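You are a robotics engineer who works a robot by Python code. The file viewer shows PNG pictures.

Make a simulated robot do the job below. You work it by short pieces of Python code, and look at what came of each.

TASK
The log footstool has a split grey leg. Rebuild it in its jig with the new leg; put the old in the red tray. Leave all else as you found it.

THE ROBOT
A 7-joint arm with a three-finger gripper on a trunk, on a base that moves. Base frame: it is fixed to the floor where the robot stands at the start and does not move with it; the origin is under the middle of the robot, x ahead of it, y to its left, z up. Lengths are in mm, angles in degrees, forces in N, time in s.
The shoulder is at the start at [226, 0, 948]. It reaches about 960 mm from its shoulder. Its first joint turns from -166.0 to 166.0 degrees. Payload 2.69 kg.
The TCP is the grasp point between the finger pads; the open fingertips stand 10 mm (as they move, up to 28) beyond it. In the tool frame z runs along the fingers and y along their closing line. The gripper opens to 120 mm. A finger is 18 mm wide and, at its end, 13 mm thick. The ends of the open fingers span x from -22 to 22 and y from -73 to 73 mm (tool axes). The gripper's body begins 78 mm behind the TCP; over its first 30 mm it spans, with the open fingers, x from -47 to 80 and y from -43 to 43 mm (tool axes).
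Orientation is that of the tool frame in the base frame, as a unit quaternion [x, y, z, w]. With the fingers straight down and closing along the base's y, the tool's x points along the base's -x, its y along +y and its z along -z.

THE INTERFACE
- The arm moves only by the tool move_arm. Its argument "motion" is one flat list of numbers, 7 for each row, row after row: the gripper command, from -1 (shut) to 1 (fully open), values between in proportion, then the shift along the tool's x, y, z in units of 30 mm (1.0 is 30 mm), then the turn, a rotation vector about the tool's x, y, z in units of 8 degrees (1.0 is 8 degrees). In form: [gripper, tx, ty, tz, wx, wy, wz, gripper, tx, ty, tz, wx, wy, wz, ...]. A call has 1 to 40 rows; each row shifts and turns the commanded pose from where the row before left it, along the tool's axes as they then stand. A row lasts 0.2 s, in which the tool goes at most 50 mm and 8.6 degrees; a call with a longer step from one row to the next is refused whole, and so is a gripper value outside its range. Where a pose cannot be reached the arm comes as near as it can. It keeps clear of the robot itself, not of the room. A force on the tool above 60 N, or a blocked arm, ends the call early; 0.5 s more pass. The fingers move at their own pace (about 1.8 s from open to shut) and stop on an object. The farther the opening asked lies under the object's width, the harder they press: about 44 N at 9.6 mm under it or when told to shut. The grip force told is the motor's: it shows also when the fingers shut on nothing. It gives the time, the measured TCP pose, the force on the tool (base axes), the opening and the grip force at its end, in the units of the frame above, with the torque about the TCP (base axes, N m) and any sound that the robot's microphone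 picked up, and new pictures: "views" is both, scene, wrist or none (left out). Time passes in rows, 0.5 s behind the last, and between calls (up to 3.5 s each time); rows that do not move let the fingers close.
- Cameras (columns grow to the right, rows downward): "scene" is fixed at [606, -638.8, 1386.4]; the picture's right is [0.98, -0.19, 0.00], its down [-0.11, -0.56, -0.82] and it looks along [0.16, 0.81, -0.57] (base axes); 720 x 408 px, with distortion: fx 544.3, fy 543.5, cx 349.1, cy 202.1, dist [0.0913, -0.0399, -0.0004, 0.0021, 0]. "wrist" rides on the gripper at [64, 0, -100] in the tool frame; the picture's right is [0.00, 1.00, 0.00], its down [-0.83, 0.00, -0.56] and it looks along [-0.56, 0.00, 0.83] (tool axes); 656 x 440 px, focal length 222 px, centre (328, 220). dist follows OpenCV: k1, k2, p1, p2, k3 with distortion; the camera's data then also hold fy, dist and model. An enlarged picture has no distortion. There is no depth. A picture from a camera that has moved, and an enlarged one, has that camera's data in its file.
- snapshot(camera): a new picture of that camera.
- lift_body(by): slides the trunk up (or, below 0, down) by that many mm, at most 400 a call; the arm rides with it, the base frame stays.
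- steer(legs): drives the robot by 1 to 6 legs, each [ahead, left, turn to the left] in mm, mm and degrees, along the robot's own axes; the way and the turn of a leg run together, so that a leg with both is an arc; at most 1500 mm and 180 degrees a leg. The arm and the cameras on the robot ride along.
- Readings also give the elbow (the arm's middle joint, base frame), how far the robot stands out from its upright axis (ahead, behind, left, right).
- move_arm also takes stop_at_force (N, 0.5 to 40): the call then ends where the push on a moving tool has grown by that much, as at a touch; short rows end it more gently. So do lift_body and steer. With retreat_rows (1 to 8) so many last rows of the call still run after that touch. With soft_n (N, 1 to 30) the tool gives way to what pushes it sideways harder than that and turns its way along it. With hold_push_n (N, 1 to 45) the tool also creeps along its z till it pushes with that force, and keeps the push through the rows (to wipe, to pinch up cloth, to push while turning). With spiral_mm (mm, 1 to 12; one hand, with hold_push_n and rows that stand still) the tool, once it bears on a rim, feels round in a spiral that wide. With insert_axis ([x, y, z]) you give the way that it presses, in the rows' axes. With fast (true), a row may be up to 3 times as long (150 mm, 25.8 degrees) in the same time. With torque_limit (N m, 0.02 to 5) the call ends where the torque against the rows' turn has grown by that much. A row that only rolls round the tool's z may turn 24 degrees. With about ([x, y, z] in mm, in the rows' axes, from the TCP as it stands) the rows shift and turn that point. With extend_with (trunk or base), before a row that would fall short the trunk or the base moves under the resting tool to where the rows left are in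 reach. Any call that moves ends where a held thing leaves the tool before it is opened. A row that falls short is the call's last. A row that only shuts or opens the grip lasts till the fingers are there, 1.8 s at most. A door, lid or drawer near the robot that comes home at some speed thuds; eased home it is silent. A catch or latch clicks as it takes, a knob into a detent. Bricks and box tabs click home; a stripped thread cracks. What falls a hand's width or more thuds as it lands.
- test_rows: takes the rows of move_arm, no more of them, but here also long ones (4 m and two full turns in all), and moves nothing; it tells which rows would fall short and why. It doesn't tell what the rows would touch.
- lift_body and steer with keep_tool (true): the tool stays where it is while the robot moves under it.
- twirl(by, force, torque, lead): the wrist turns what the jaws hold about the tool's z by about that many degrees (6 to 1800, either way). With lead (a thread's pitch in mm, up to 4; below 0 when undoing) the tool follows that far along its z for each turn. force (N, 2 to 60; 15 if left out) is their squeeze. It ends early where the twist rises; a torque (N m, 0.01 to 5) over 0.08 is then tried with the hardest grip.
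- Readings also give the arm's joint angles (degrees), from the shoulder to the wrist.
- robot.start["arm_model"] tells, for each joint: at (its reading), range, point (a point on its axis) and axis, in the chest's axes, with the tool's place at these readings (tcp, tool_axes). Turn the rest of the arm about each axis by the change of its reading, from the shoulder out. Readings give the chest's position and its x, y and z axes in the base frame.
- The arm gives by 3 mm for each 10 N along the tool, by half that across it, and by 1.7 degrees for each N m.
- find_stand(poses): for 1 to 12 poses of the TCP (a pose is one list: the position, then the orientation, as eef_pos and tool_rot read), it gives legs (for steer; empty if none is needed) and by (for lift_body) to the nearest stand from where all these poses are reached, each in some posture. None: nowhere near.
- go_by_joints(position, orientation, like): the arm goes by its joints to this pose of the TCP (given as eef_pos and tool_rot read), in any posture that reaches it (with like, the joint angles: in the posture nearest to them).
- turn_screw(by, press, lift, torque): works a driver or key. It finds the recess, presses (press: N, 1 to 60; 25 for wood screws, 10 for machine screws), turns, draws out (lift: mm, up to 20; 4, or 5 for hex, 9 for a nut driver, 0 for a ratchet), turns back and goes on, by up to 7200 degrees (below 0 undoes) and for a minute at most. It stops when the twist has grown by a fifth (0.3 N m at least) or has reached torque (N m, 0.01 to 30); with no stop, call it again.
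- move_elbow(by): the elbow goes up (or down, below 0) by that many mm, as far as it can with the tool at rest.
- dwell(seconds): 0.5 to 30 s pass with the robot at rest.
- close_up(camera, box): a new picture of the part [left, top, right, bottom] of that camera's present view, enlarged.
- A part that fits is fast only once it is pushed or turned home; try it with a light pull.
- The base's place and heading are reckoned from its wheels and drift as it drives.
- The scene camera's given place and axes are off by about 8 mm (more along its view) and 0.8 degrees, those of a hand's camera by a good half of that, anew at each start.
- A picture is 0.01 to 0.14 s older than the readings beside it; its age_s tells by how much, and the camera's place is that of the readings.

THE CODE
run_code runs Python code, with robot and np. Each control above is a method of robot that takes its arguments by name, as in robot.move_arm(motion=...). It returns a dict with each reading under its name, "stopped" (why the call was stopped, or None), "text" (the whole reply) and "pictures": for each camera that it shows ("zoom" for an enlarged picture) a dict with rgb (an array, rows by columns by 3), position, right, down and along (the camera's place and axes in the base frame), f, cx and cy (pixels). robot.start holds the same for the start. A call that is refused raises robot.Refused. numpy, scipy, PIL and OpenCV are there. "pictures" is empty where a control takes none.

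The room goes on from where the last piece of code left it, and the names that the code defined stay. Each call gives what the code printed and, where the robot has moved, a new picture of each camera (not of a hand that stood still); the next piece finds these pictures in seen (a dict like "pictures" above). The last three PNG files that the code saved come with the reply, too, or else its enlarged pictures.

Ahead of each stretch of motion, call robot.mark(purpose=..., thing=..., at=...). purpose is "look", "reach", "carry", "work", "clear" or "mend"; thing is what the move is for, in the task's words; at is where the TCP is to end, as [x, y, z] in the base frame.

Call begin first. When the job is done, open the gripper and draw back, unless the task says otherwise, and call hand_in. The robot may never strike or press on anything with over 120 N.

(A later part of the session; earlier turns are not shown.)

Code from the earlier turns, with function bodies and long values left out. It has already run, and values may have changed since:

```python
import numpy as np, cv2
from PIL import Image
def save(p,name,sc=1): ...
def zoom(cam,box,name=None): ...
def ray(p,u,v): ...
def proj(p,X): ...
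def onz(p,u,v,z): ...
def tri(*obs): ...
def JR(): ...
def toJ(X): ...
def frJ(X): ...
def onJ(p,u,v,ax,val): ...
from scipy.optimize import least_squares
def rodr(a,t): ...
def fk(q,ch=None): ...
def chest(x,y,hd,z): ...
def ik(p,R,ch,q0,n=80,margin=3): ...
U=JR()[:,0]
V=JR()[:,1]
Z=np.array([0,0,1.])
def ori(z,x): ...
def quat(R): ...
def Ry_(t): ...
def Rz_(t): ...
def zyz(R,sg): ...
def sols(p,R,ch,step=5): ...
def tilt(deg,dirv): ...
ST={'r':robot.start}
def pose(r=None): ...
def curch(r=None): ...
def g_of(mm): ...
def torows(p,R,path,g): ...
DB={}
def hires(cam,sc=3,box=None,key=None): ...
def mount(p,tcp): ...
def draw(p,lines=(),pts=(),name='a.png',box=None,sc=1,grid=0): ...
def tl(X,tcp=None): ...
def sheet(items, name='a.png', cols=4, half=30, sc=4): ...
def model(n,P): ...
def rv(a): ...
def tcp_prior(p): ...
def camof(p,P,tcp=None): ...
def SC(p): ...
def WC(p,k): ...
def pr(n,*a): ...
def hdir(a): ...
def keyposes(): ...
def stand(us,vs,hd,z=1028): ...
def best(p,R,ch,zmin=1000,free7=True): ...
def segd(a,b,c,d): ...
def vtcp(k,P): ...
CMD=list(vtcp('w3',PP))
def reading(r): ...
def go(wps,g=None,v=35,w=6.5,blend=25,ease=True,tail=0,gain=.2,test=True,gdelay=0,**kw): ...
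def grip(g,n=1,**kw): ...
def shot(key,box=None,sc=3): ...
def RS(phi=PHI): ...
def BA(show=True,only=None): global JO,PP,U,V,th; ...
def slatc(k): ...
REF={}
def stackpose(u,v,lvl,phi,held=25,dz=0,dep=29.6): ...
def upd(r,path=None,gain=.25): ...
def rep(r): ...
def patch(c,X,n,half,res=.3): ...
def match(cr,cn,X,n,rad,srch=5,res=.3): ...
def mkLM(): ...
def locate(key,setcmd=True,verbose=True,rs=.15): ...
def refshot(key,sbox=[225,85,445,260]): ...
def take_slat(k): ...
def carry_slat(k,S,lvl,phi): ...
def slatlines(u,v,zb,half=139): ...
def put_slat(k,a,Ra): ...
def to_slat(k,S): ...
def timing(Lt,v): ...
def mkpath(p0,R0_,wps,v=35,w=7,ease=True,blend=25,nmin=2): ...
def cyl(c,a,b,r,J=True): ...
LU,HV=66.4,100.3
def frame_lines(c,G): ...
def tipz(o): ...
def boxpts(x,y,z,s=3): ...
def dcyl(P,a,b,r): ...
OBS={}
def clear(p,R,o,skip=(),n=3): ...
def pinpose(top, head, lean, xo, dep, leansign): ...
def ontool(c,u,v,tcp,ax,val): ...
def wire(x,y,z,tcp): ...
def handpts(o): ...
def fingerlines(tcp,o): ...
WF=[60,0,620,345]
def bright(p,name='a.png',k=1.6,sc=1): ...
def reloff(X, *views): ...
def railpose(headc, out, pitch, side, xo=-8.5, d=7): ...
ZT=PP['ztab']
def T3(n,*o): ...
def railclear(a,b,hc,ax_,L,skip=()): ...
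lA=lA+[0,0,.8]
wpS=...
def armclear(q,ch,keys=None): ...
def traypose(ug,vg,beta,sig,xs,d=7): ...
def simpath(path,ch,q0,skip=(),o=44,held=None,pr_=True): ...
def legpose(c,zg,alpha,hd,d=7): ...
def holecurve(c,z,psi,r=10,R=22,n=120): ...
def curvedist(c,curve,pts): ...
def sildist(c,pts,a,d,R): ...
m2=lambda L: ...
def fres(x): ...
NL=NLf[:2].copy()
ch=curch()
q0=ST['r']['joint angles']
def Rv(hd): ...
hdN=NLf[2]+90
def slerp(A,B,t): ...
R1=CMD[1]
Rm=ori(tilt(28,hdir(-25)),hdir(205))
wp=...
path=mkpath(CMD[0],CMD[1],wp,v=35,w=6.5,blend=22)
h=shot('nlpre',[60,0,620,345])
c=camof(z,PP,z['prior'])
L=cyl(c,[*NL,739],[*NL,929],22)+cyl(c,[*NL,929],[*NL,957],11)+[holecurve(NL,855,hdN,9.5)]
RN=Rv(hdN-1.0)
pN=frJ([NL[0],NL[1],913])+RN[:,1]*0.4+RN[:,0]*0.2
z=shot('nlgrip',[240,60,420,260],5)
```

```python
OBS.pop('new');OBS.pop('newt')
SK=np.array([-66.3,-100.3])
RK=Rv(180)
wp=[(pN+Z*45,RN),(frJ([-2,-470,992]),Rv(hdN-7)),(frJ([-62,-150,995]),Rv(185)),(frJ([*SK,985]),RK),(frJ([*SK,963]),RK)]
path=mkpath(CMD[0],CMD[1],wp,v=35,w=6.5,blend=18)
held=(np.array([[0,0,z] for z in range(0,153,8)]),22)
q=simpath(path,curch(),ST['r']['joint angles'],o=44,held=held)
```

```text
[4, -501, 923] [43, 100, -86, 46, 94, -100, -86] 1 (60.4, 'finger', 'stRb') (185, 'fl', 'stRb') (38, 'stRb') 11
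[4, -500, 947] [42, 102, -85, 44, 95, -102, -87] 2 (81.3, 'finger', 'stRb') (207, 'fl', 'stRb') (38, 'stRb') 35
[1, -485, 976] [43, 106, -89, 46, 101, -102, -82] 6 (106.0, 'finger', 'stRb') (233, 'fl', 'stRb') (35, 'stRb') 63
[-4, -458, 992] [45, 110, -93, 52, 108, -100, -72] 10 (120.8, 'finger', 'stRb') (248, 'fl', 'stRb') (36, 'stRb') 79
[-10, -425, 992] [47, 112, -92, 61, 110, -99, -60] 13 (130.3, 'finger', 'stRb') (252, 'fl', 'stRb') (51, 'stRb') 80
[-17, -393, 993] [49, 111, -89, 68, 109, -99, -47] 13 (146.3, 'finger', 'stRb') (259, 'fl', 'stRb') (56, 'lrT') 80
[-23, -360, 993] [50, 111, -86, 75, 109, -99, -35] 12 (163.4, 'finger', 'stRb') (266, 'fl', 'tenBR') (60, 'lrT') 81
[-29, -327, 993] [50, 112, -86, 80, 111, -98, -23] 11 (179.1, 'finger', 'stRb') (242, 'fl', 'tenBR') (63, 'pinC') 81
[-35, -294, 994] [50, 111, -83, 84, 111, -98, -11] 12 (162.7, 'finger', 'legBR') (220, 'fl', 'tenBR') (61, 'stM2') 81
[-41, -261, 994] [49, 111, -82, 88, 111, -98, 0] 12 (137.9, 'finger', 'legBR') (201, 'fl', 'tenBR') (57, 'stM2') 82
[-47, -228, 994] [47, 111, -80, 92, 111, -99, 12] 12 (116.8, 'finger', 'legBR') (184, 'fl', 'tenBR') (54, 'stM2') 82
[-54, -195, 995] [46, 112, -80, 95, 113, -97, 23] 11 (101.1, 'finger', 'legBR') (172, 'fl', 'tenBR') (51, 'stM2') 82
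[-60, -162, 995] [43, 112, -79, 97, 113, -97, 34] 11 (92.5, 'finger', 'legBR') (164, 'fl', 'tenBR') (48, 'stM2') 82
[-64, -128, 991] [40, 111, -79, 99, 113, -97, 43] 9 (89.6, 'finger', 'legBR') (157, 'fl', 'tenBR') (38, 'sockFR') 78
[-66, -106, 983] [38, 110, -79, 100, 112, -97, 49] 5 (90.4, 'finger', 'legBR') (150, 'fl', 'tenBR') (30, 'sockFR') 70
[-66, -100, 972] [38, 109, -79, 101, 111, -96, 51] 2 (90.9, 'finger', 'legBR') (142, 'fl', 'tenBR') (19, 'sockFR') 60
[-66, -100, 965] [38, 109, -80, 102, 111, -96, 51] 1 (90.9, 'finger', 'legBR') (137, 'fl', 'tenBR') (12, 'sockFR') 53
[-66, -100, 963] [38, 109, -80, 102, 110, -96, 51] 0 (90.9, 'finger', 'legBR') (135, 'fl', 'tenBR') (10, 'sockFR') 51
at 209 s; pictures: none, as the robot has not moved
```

```python
robot.mark(purpose='carry',thing='new leg',at=frJ([*SK,928.5]).tolist())
r=go(wp,blend=18,gain=0)
```

```text
t 213.2  J [ -65.66 -101.37  963.  ] FJ [ 0.26 -0.91 -1.6 ] T [0.0, -0.02, 0.01] open 43.1 gf 33.2 q [38, 110, -81, 102, 112, -94, 50] elbJ [-323. -355. 1162.]
   read-cmd (J axes) [ 0.64 -1.07  0.  ] rot [0.11, 0.02, -0.04]
at 213 s; pictures: scene, wrist
```

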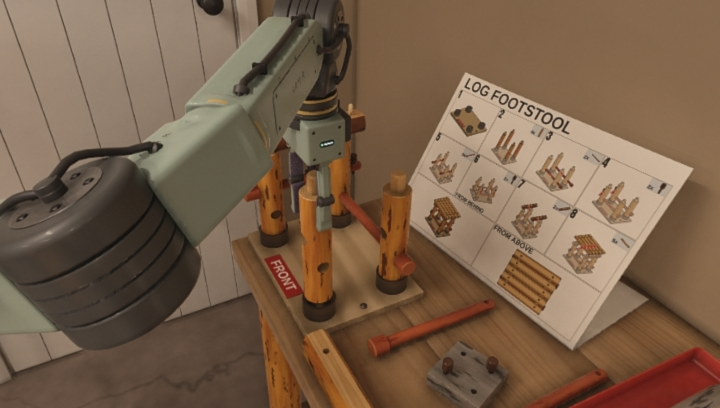

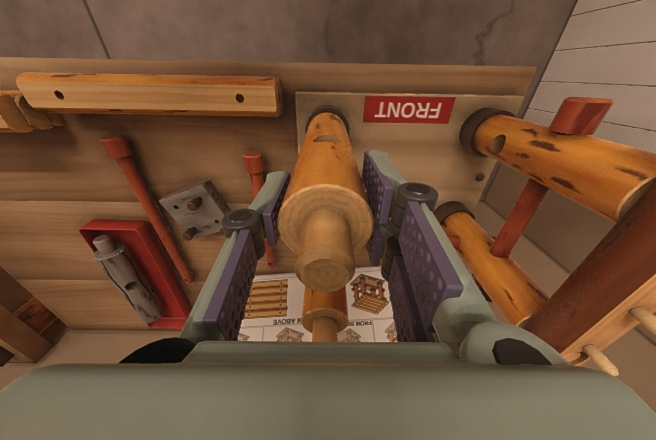

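```python
h=shot('nlhov',WF);z=shot('nlhovZ',[275,90,385,215],6)
fit=locate('nlhov',False)
s=hires('scene',6,[290,215,350,330],'nlhovS')
c=camof(z,PP,z['prior'])
zb=963-174.5
def leglines(c,ctr,zb,psi=180):
    return cyl(c,[*ctr,zb],[*ctr,zb+190],22)+[holecurve(ctr,zb+116.5,psi,9.5),holecurve(ctr,zb+70.5,psi+90,9.5)]
def sock(c): return cyl(c,[*SK,754],[*SK,779],26.5)+cyl(c,[*SK,778.9],[*SK,779],23)[:1]
a=draw(c,leglines(c,SK,zb)+sock(c),name='a.png',sc=1.5)
cs=SC(s);b=draw(cs,leglines(cs,SK,zb)+sock(cs),name=None,sc=1.6)
Image.fromarray(np.hstack([b,cv2.resize(np.clip(s['rgb']*1.4,0,255).astype(np.uint8),None,fx=1.6,fy=1.6,interpolation=cv2.INTER_CUBIC)])).save('b.png')
bright(z,'c.png',1.5,1.5)
```

```text
locate nlhov J [ -66.5  -100.34  961.94] fit-cmd [-0.2  -0.04 -1.06] rot [0.03, 0.01, -0.21] sd [0.49, 0.57, 0.46] F0(0.1) F1(0.2) F2(0.3) F3(0.1) bA(0.9) bD(0.9) S8(1.3)
at 213 s; pictures: a.png, b.png, c.png
```

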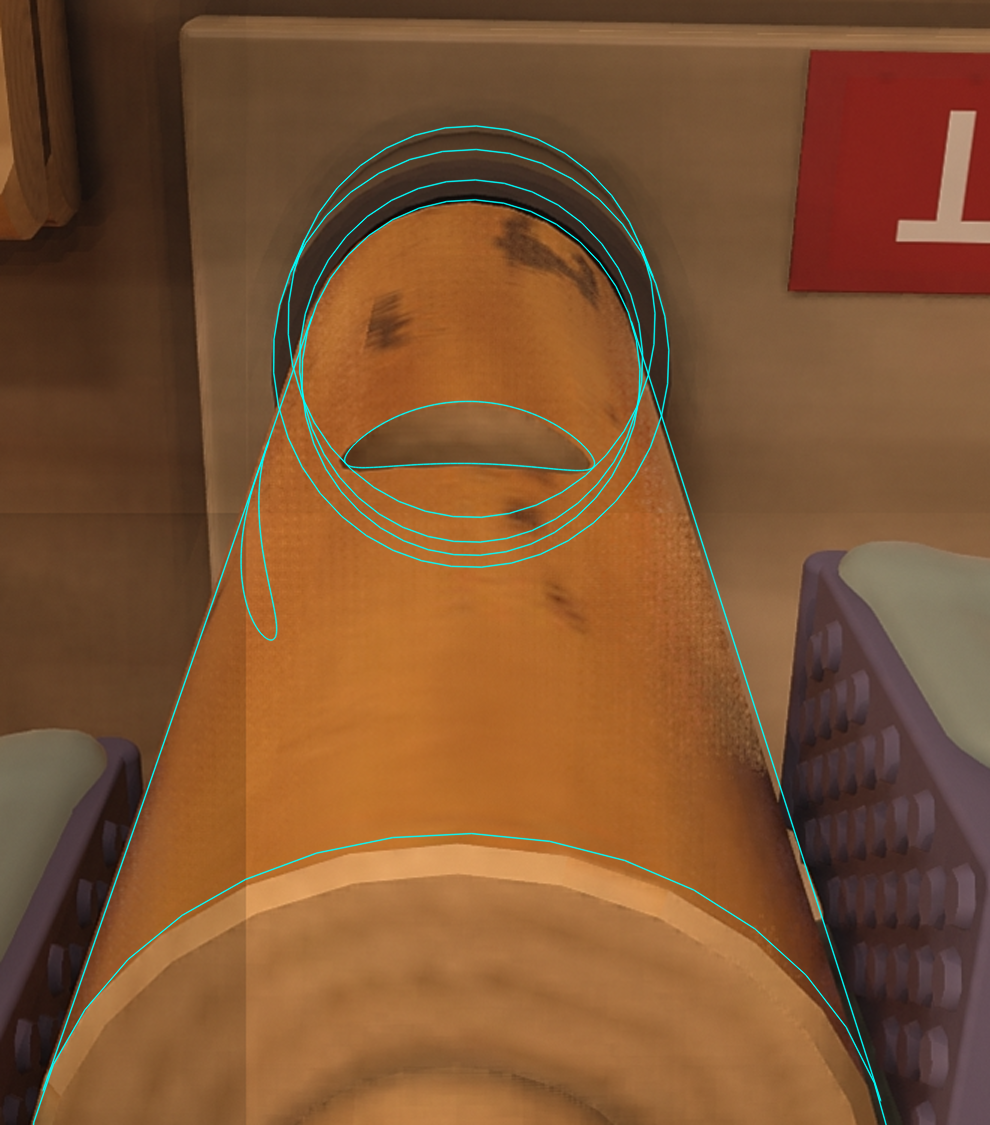

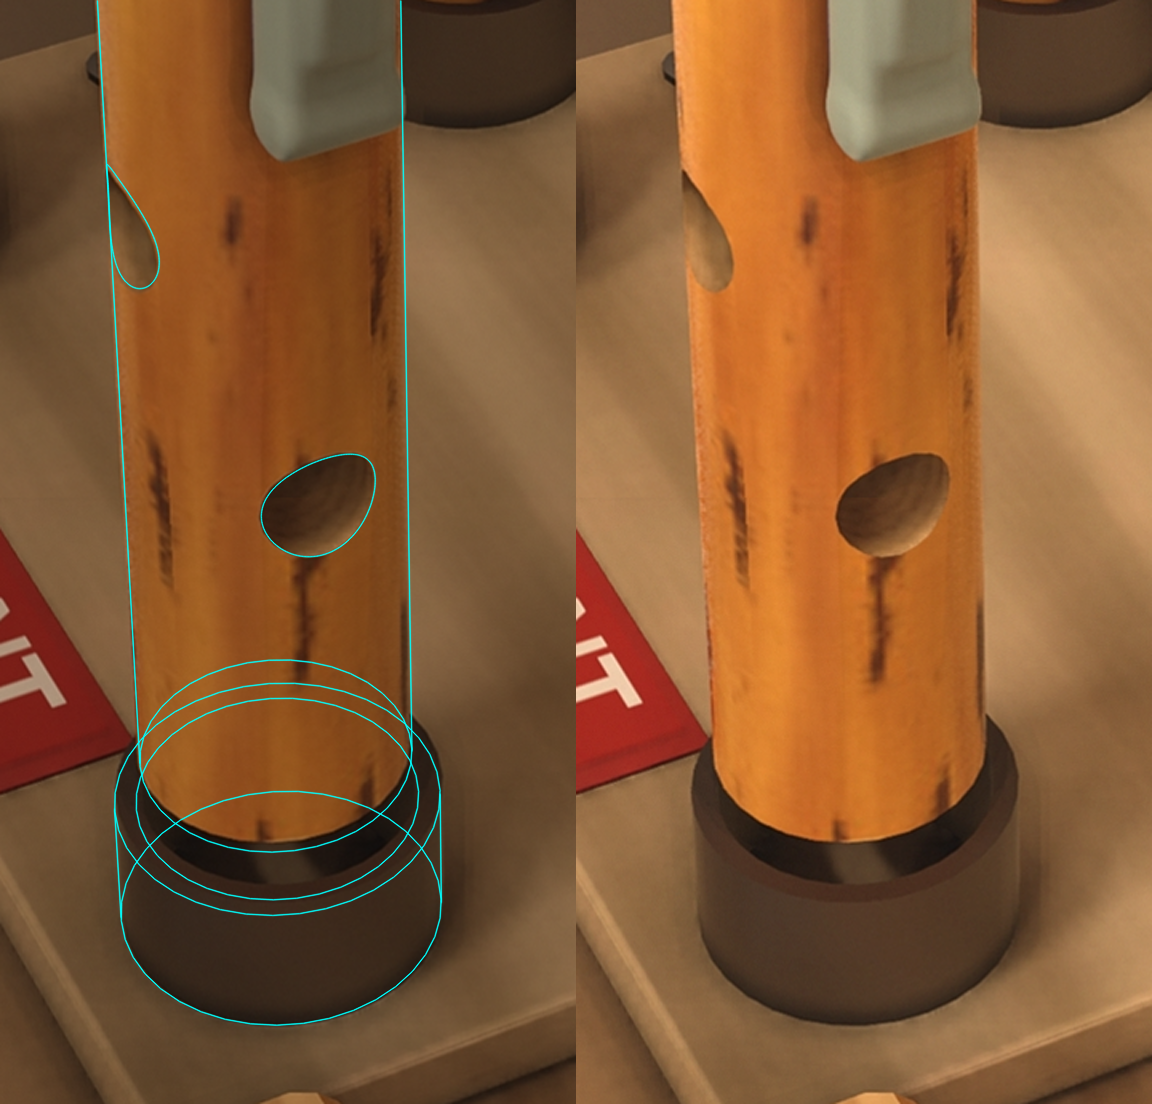

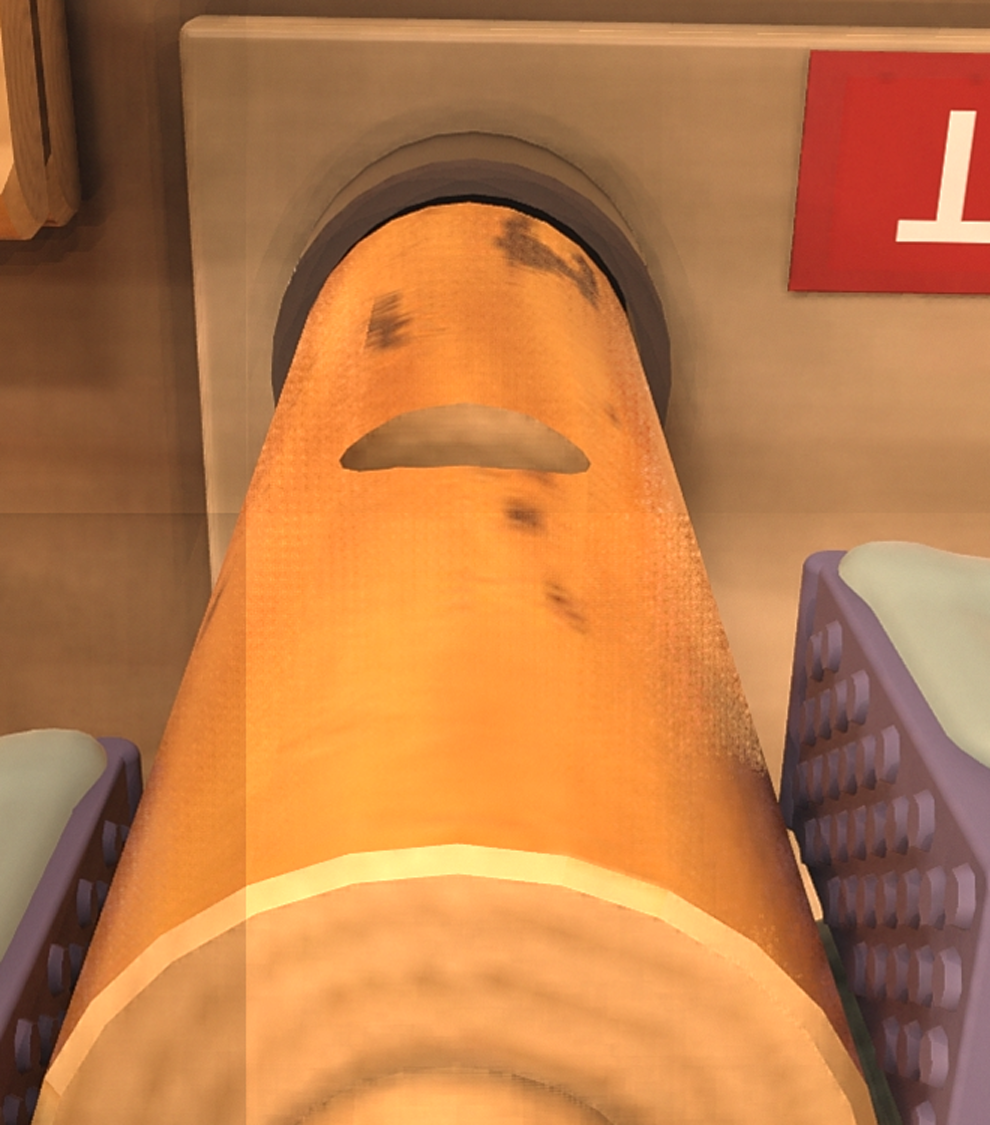

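```python
d=0.8*U+0.4*V
r=go([(frJ([*SK,959])+d,RK),(frJ([*SK,924])+d,RK)],v=5,ease=False,blend=0,gain=0,stop_at_force=5)
```

```text
t 215.5 STOP:stopped in row 8: the force on the tool changed by as much a J [ -66.64 -101.5   927.6 ] FJ [-0.99 -0.55  0.2 ] T [-0.03, -0.02, -0.02] open 43.1 gf 33.3 q [38, 108, -84, 104, 108, -91, 51] elbJ [-322. -362. 1142.]
   read-cmd (J axes) [-1.14 -1.6   0.  ] rot [0.02, -0.11, -0.15]
at 216 s; pictures: scene, wrist
```

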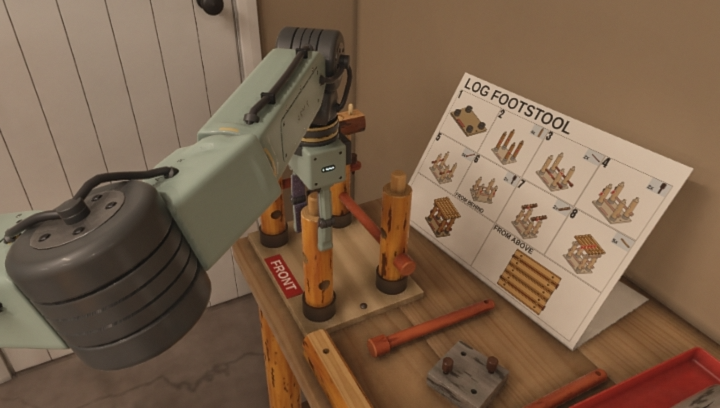

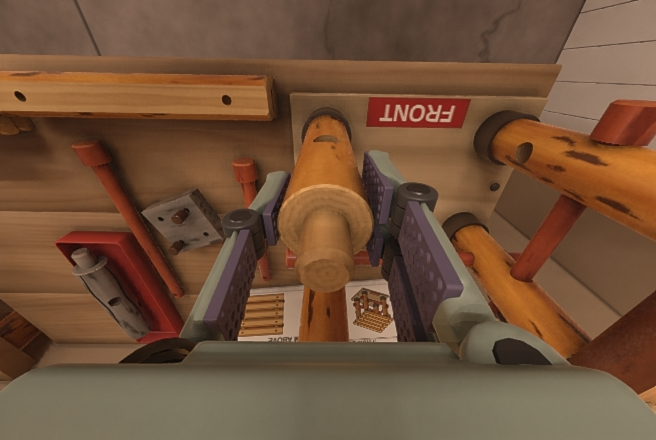

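```python
REF['nl']=(CMD[0].copy(),CMD[1].copy())
h=shot('nlput',[0,0,620,345]);locate('nlput',False)
c=camof(h,PP,h['fit'])
def raillines(c,hc,hd,Ln,lev=False,zc=None):
    # hc: head centre (u,v); hd: heading of tip; Ln: head centre to tip
    d=np.array([np.cos(np.radians(hd)),np.sin(np.radians(hd)),0 if lev else -5/(Ln-11)]);d/=np.linalg.norm(d)
    o=np.array([hc[0],hc[1],zc if zc else ZT+14.1]);
    return cyl(c,o-11*d,o+11*d,14)+cyl(c,o+11*d,o+Ln*d,9)
LL=11+22+2*HV+46;LS=11+22+2*66.3+46;print(LL,LS)
draw(c,raillines(c,[-37,-386],2,LL)+raillines(c,[-18,-205],0,LS),name='a.png',box=[150,370,900,950],sc=1.8)
k='nlpre';c2=camof(DB[k],PP,DB[k]['prior'])
draw(c2,raillines(c2,[-37,-386],2,LL)+raillines(c2,[-18,-205],0,LS),name='b.png',box=[560,500,1060,900],sc=2.5)
s=hires('scene',4,[350,280,640,408],'nlputS');cs=SC(s)
draw(cs,raillines(cs,[-37,-386],2,LL)+raillines(cs,[-18,-205],0,LS),name='c.png',sc=1.2)
```

```text
locate nlput J [-65.38 -99.87 926.43] fit-cmd [ 0.12  0.03 -1.17] rot [-0.06, -0.07, -0.23] sd [0.41, 0.51, 0.41] F0(0.1) F1(0.1) F2(0.1) F3(0.1) bA(1.1) bD(0.8) S8(0.2)
279.6 211.6
at 216 s; pictures: a.png, b.png, c.png
```

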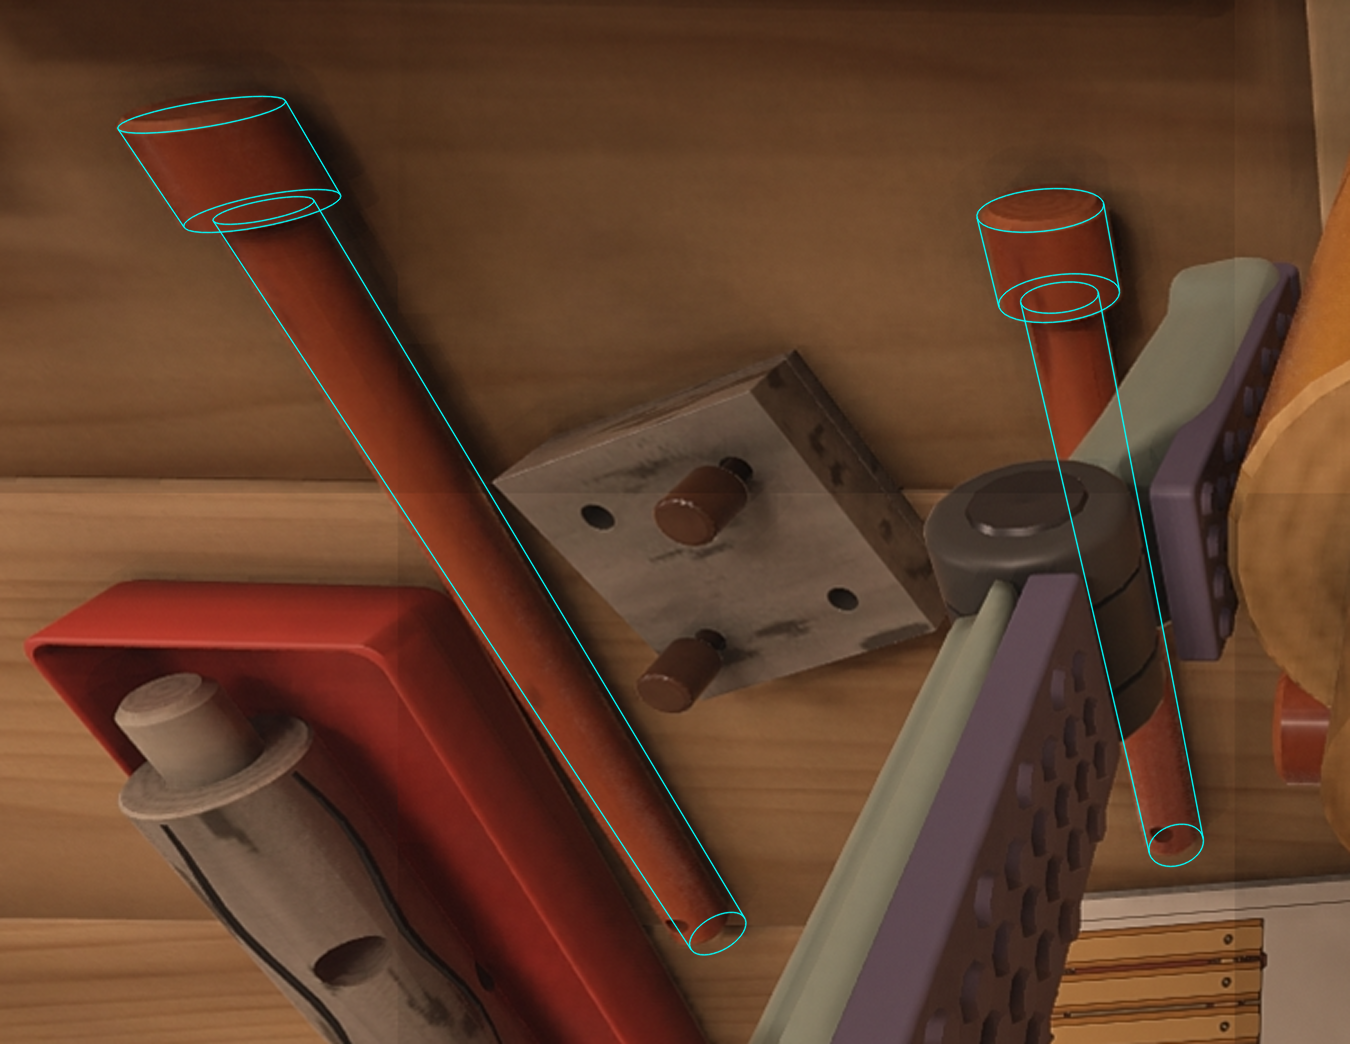

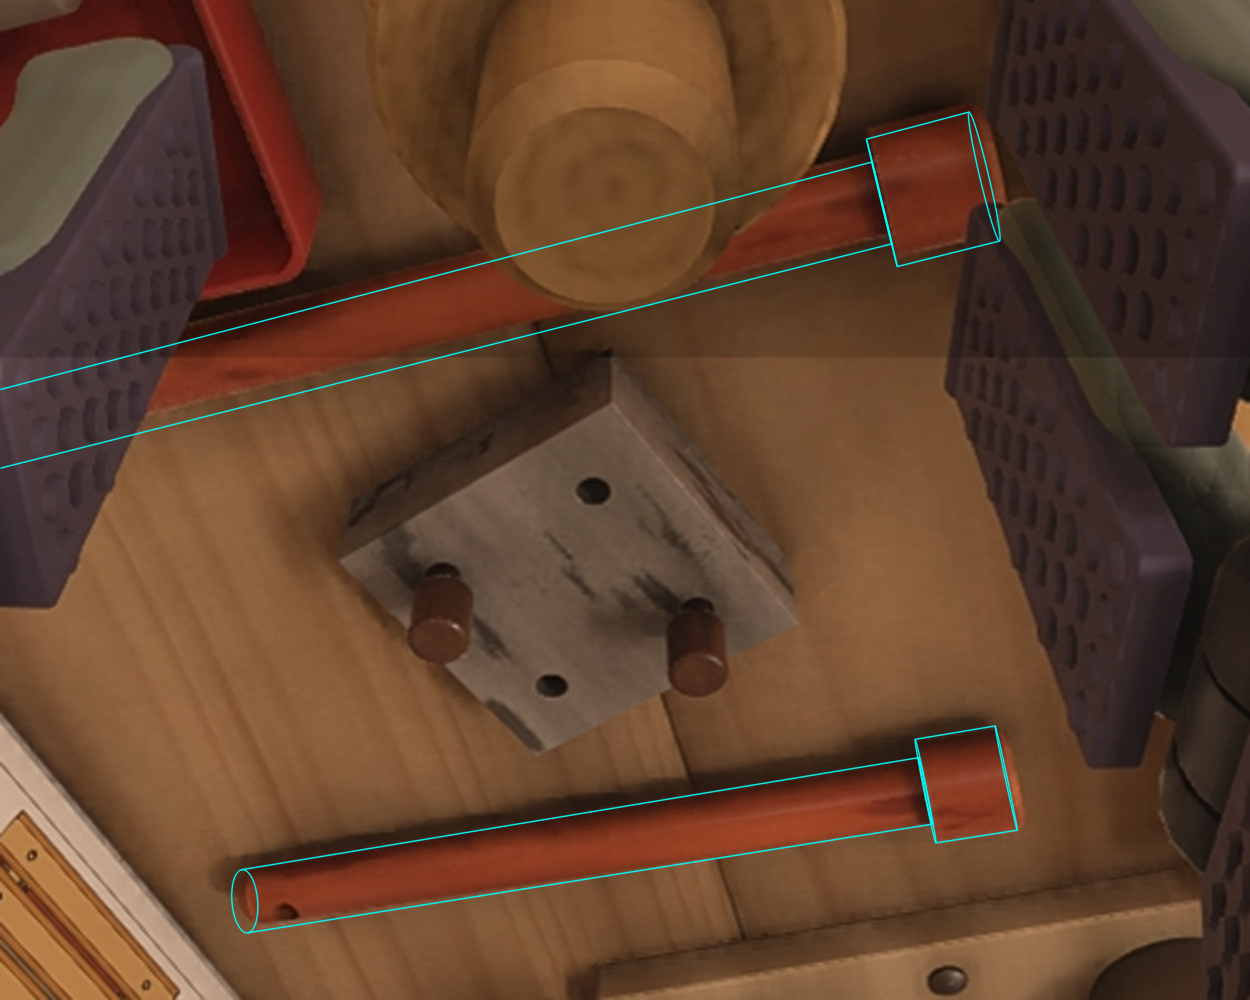

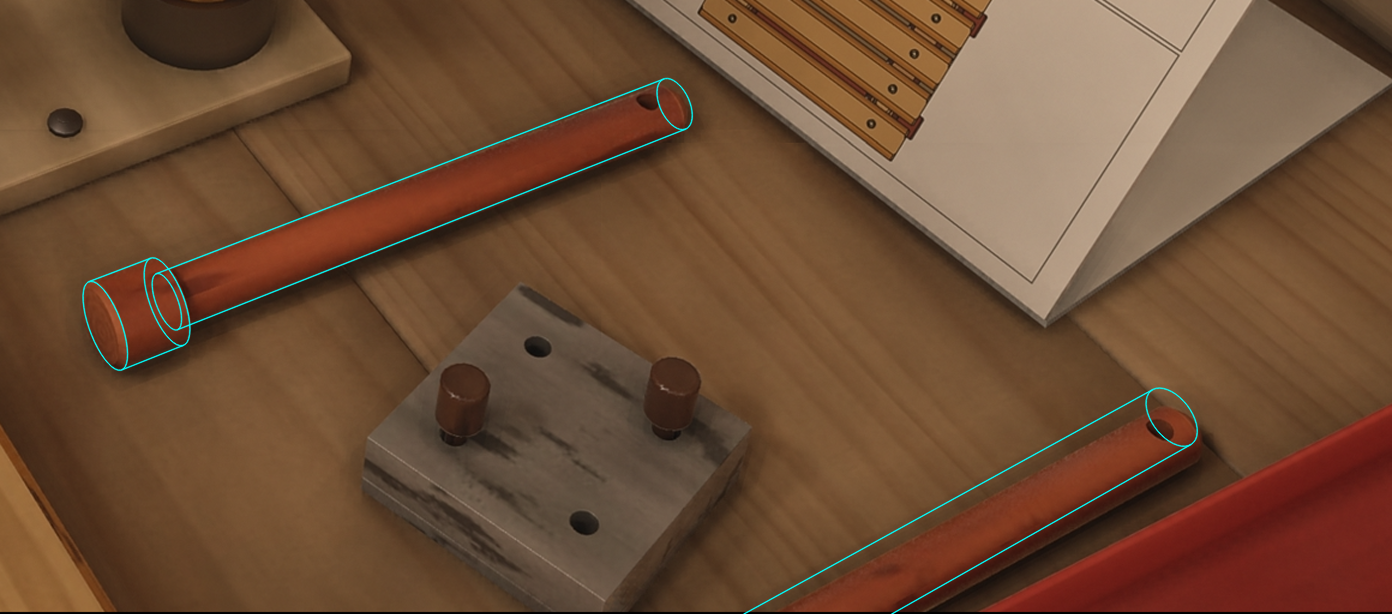

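```python
from scipy.ndimage import map_coordinates,gaussian_filter
def redness(p):
    im=np.asarray(p['rgb']).astype(float)+4;return gaussian_filter(np.log(im[...,0]/im[...,1]),.9)
def snap(F,A,B,ts,w=10,inside=None,thr=0.012):
    # edge points between picture points A,B; F falls going outward (away from 'inside')
    d=(B-A)/np.linalg.norm(B-A);n=np.array([-d[1],d[0]])
    if (inside-A)@n>0:n=-n
    out=[];s=np.arange(-w,w+.01,.25)
    for t in ts:
        P=A+(B-A)*t
        pr=np.mean([map_coordinates(F,[(P+k*d)[1]+s*n[1],(P+k*d)[0]+s*n[0]],order=1,mode='nearest') for k in(-3,-1.5,0,1.5,3)],0)
        if not(w<P[0]<F.shape[1]-w and w<P[1]<F.shape[0]-w):continue
        g=-np.gradient(pr,s);i=g.argmax()
        if g[i]>thr and 1<i<len(s)-2:out.append(P+s[i]*n)
    return np.array(out).reshape(-1,2)
def railaxis(x,Ln):
    d=np.array([np.cos(np.radians(x[2])),np.sin(np.radians(x[2])),-5/(Ln-11)]);d/=np.linalg.norm(d);return np.array([x[0],x[1],ZT+14.1]),d
def railedges(c,o,d,rng,R=9,w=10,n=14):
    L=cyl(c,o+rng[0]*d,o+rng[1]*d,R)[2:];F=redness(c);ins=proj(c,frJ(o+np.mean(rng)*d))[0]
    return [snap(F,*proj(c,l),np.linspace(0,1,n),w,ins) for l in L]
views=[(c,(20,150)),(c,(200,262)),(camof(DB['nlhov'],PP,DB['nlhov']['fit']),(20,262)),(c2,(15,35)),(c2,(100,150)),(cs,(190,262))]
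x=np.array([-37,-387,.7])
for it in range(2):
    o,d=railaxis(x,LL);E=[(cc,np.vstack(railedges(cc,o,d,rg,w=8 if it==0 else 4))) for cc,rg in views]
    def f(y):
        o,d=railaxis([x[0],y[0],y[1]],LL);return np.concatenate([sildist(cc,e,frJ(o),JR()@d,9) for cc,e in E])
    s_=least_squares(f,x[1:],loss='soft_l1',f_scale=.3);x[1:]=s_.x;print(x,[len(e) for cc,e in E],np.round(s_.fun,1))
o,d=railaxis(x,LL)
def pinhole(o,d,s,roll,r=3.65,R=9):
    up=Z-d*(Z@d);up/=np.linalg.norm(up);up=rodr(d,np.radians(roll))@up;e=np.cross(up,d);t=np.linspace(0,2*np.pi,50)[:,None]
    return frJ(o+s*d+r*np.cos(t)*d+r*np.sin(t)*e+np.sqrt(R*R-(r*np.sin(t))**2)*up)
SPL=11+22+2*HV+31.6
ims=[]
for cc in(c,views[2][0],cs):
    m=proj(cc,frJ(o+SPL*d))[0];hb=40 if cc is not cs else 60
    ims.append(cv2.resize(draw(cc,raillines(cc,x[:2],x[2],LL)+[pinhole(o,d,SPL,0)],name=None,box=[m[0]-hb,m[1]-hb,m[0]+hb,m[1]+hb],sc=440/(2*hb)),(440,440)))
for cc in(c,views[2][0],c2):
    m=proj(cc,frJ(o))[0];hb=70
    ims.append(cv2.resize(draw(cc,raillines(cc,x[:2],x[2],LL),name=None,box=[m[0]-hb,m[1]-hb,m[0]+hb,m[1]+hb],sc=440/(2*hb)),(440,440)))
Image.fromarray(np.clip(np.vstack([np.hstack(ims[:3]),np.hstack(ims[3:])])*1.5,0,255).astype(np.uint8)).save('a.png');XL=x.copy()
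```

```text
[ -37.   -387.33    1.21] [28, 28, 28, 25, 28, 27] [-0.8 -0.7 -0.7 -0.7 -0.8 -0.8 -0.9 -0.9 -0.7 -0.7 -0.2  0.4  1.2 -0.1  0.2  0.1  0.3  0.3  0.3  0.3  0.1  0.1 -0.   1.4  0.  -0.   0.1  0.2  0.1 -0.  -0.1 -0.  -0.1 -0.2 -0.2 -0.2 -0.1 -0.1 -0.2
 -0.2 -0.3 -0.5  0.2  0.   0.1  0.   0.1  0.2  0.3  0.3  0.3  0.3  0.2  0.2  0.2  0.2 -0.7 -0.7 -0.7 -0.8 -1.  -0.7 -0.5  0.2  0.1 -0.   0.1 -0.1 -0.1 -0.4  0.2  0.1  0.  -0.1  0.1 -0.  -0.   0.1
  0.   0.2  0.   0.2  0.4  0.2  0.1 -0.  -0.  -0.  -0.1 -0.1 -0.1 -0.4 -1.3 -2.5 -3.3 -1.3 -1.3 -1.3 -1.2 -1.2 -1.4 -1.4 -1.3 -1.3 -1.1 -1.3 -1.2 -1.2 -1.2 -0.1 -0.  -0.   0.   0.1 -0.1 -0.   0.
 -0.1 -0.2 -0.3 -0.3 -0.4 -0.4 -0.8 -0.7 -0.7 -0.7 -0.7 -0.8 -0.7 -0.8 -0.7 -0.7 -0.8 -0.8 -0.8 -0.9  0.9  0.8 -0.3 -0.4  0.8 -0.4 -0.5 -0.3  0.8  0.7 -0.4  0.7 -0.5 -0.6 -0.6 -0.5 -0.7 -0.5 -0.5
 -0.4 -0.6 -0.3 -0.7 -0.5 -0.5 -0.4 -0.6]
[ -37.   -387.41    1.24] [28, 28, 28, 23, 28, 27] [-0.8 -0.8 -0.7 -0.8 -0.8 -0.8 -0.9 -0.9 -0.8 -0.6 -0.3  0.4  1.4 -0.   0.2  0.1  0.3  0.4  0.2  0.3  0.   0.2  0.   1.5  0.  -0.1  0.   0.2  0.  -0.1 -0.1  0.  -0.1 -0.1 -0.1 -0.1 -0.1 -0.1 -0.2
 -0.2 -0.3 -0.8  0.1  0.1  0.1  0.1  0.1  0.2  0.2  0.2  0.2  0.2  0.2  0.1  0.2  0.1 -0.8 -0.7 -0.8 -0.8 -1.1 -0.8 -0.6  0.2  0.1  0.   0.  -0.1 -0.1 -0.4  0.3  0.   0.   0.   0.   0.  -0.1  0.1
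  0.   0.1  0.1  0.2  0.2  0.2  0.1 -0.1 -0.1 -0.2 -0.2 -0.2 -0.2 -0.5 -1.3 -1.3 -1.1 -1.3 -1.1 -1.1 -1.3 -1.3 -1.3 -1.2 -1.  -1.2 -1.2 -1.2 -1.2 -0.2 -0.  -0.  -0.  -0.  -0.  -0.  -0.  -0.  -0.1
 -0.3 -0.3 -0.4 -0.4 -0.7 -0.7 -0.7 -0.7 -0.7 -0.7 -0.7 -0.7 -0.7 -0.7 -0.7 -0.7 -0.8 -0.9  0.9  0.9 -0.2 -0.3 -0.4 -0.4 -0.4 -0.4  0.8  0.7 -0.3  0.8 -0.3 -0.6 -0.6 -0.6 -0.7 -0.6 -0.5 -0.5 -0.6
 -0.4 -0.5 -0.5 -0.4 -0.6 -0.5]
at 216 s; pictures: a.png
```

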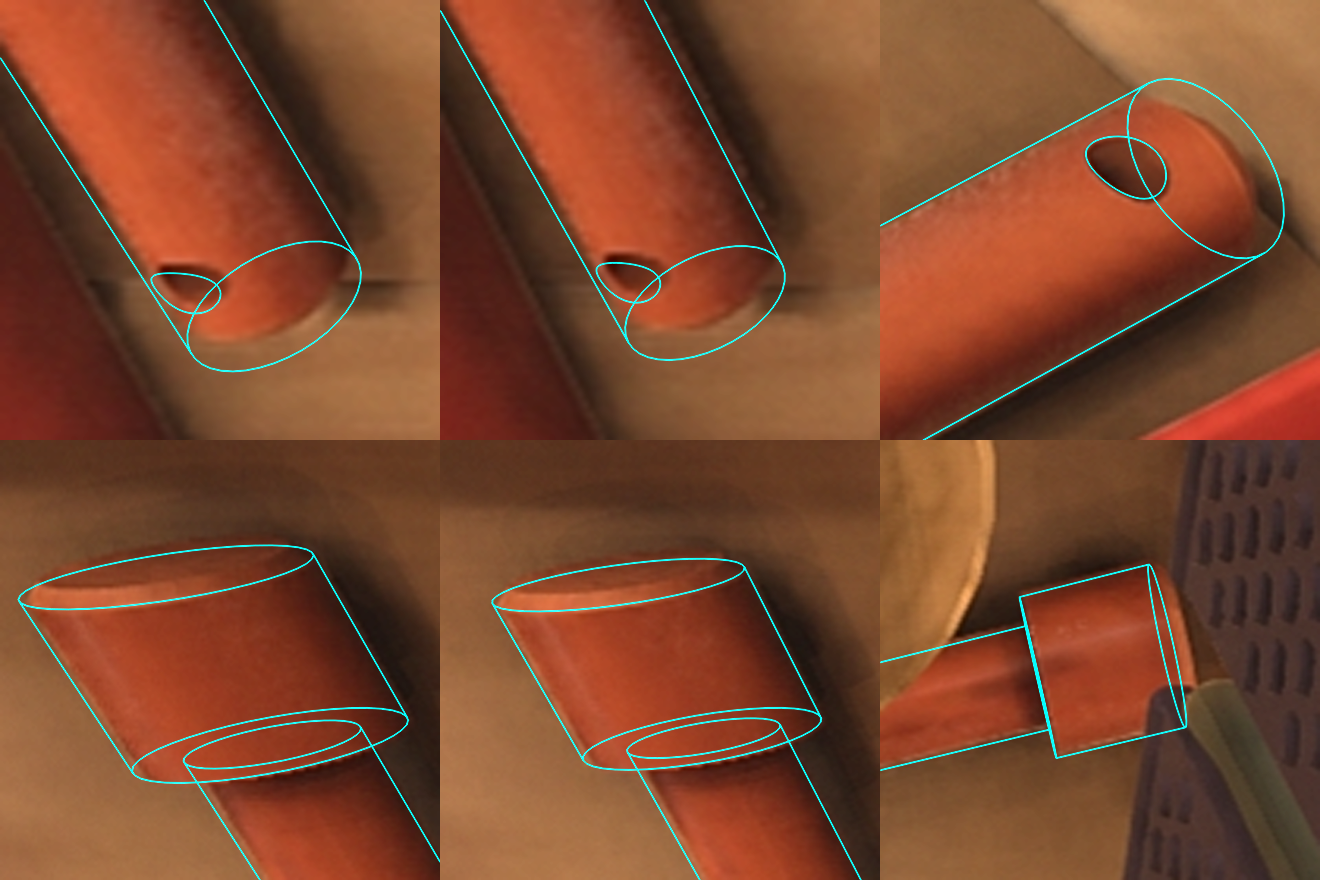

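```python
OBS['legFR']=([*SK,750],[*SK,944],22);OBS['tenFR']=([*SK,940],[*SK,972],11)
print([(np.round(toJ(a),1).tolist(),np.round((JR().T@b).T[[0,2]],2).tolist()) for a,b in wpS]);print(toJ(lA))
hcL=np.array([-37.6,-387.4,ZT+14.1])
_,RlP=railpose(hcL,hdir(181.2),16.6,0,d=7)
# TCP so that head centre is at tool x=-8.5 and TCP z=774.3
def tcp_for(hc,R,xo,z):
    c=(z-hc[2]+xo*R[2,0])/(-R[2,2]);return frJ(hc)-xo*R[:,0]-c*R[:,2],c
lP,cz=tcp_for(hcL,RlP,-8.3,774.3);print(toJ(lP),cz,clear(lP,RlP,36,['lrT']))
wp1=[(CMD[0]+Z*88,RK),(frJ([-62,-190,1012]),slerp(RK,RlP,.25)),(lP+Z*95+V*15,RlP),(lP+Z*30,RlP)]
path=mkpath(CMD[0],CMD[1],wp1,v=38,w=6.5,blend=24)
q=simpath(path,curch(),ST['r']['joint angles'],o=54)
```

```text
[([-74.0, -432.4, 871.9], [[-0.0, -0.95, -0.31], [0.0, 0.31, -0.95]]), ([-75.0, -420.0, 885.0], [[-0.67, -0.67, -0.31], [0.22, 0.22, -0.95]]), ([-51.8, -386.5, 856.6], [[-0.96, -0.03, -0.29], [0.29, 0.01, -0.96]]), ([-51.8, -386.5, 783.6], [[-0.96, -0.03, -0.29], [0.29, 0.01, -0.96]])]
[ -66.   -148.44  841.9 ]
[ -52.77 -387.72  774.3 ] 25.25792449356154 [(3.5, 'finger', 'table'), (6.2, 'finger', 'stM2'), (7.6, 'link', 'stM2')]
[-66, -100, 938] [38, 109, -84, 103, 110, -92, 51] 2 (4.6, 'finger', 'legFR') (62, 'fl', 'tenFR')
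[-65, -100, 963] [38, 111, -82, 102, 112, -93, 50] 2 (4.6, 'finger', 'legFR') (87, 'fl', 'tenFR')
[-65, -100, 998] [37, 111, -77, 99, 113, -98, 50] 5 (16.0, 'finger', 'tenFR') (122, 'fl', 'tenFR')
[-65, -119, 1015] [39, 111, -75, 98, 112, -101, 48] 3 (15.6, 'finger', 'tenFR') (138, 'fl', 'tenFR')
[-63, -154, 1013] [43, 109, -73, 99, 110, -101, 44] 4 (14.7, 'finger', 'tenFR') (142, 'fl', 'tenFR')
[-62, -188, 1009] [47, 107, -72, 99, 107, -101, 41] 4 (37.8, 'finger', 'tenFR') (148, 'fl', 'tenFR')
[-61, -217, 991] [50, 104, -72, 101, 104, -100, 38] 4 (58.1, 'finger', 'legFR') (147, 'fl', 'tenFR')
[-59, -245, 969] [54, 103, -74, 102, 101, -96, 34] 4 (82.7, 'finger', 'legFR') (148, 'fl', 'tenFR')
[-58, -273, 947] [57, 99, -75, 103, 97, -94, 31] 4 (109.2, 'link', 'legFR') (156, 'fl', 'tenFR')
[-56, -301, 925] [60, 96, -76, 104, 94, -92, 28] 4 (115.5, 'finger', 'stM2') (169, 'fl', 'tenFR')
[-55, -329, 904] [63, 93, -77, 103, 90, -90, 24] 4 (94.3, 'finger', 'stM2') (187, 'fl', 'legFR')
[-54, -357, 882] [65, 90, -78, 103, 87, -87, 20] 4 (73.7, 'finger', 'stM2') (164, 'fl', 'stRb')
[-53, -376, 854] [67, 86, -79, 102, 83, -85, 17] 3 (48.8, 'finger', 'stM2') (130, 'fl', 'stRb')
[-53, -382, 829] [67, 85, -82, 101, 82, -83, 16] 3 (28.0, 'finger', 'stM2') (106, 'fl', 'stRb')
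[-53, -386, 813] [68, 84, -84, 101, 81, -81, 16] 2 (18.2, 'finger', 'stM2') (92, 'fl', 'stRb')
[-53, -387, 806] [68, 84, -84, 101, 80, -81, 15] 1 (15.2, 'finger', 'stM2') (86, 'fl', 'stRb')
[-53, -388, 804] [68, 83, -85, 101, 80, -81, 15] 0 (14.6, 'finger', 'stM2') (84, 'fl', 'stRb')
at 216 s; pictures: none, as the robot has not moved
```

```python
robot.mark(purpose='clear',thing='new leg',at=(CMD[0]+Z*88).tolist())
r=grip(g_of(55),1)
robot.mark(purpose='reach',thing='long front rail',at=lP.tolist())
r=go(wp1,g=g_of(36),gdelay=6,v=38,blend=24,gain=0)
```

```text
t 216.1  J [ -66.61 -101.41  927.5 ] FJ [-0.1   0.03 -0.6 ] T [-0.01, -0.01, -0.01] open 54.4 gf 0.0 q [38, 108, -84, 104, 108, -91, 51] elbJ [-322. -362. 1142.]
    ['mean force: [0.16, 0.25, 0.51]']
t 219.8  J [ -52.6  -389.03  803.6 ] FJ [0.23 0.45 0.1 ] T [-0.01, 0.04, 0.04] open 36.0 gf 0.1 q [68, 90, -89, 100, 85, -75, 16] elbJ [-474. -456. 1022.]
   read-cmd (J axes) [ 0.17 -1.31 -0.7 ] rot [-0.17, 0.18, 0.21]
at 220 s; pictures: scene, wrist
```

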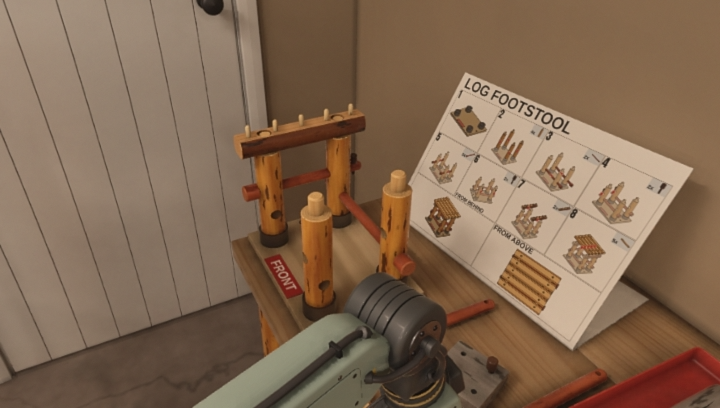

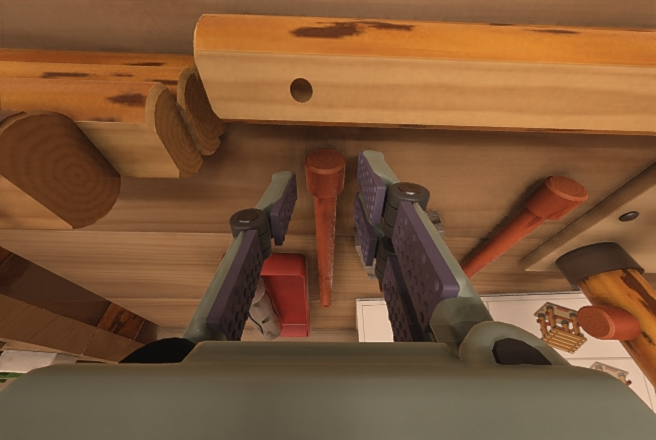

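```python
z=shot('lrpre2',[270,110,390,320],5)
c=camof(z,PP,z['prior'])
a=draw(c,raillines(c,hcL[:2],1.2,LL)+fingerlines(z['prior'],36),name=None)
Image.fromarray(np.hstack([a,np.clip(z['rgb']*1.4,0,255).astype(np.uint8)])).save('a.png')
s=hires('scene',6,[245,150,420,325],'nlS');cs=SC(s)
L=[]
for ctr in([-66.3,-100.3],[-66.3,100.3],[66.3,-100.3]):
    L+=cyl(cs,[*ctr,781],[*ctr,944],22)+[holecurve(ctr,870.5,180,9.5),holecurve(ctr,824.5,270,9.5)]
draw(cs,L,name='b.png',sc=1.25)
```

```text
at 220 s; pictures: a.png, b.png
```

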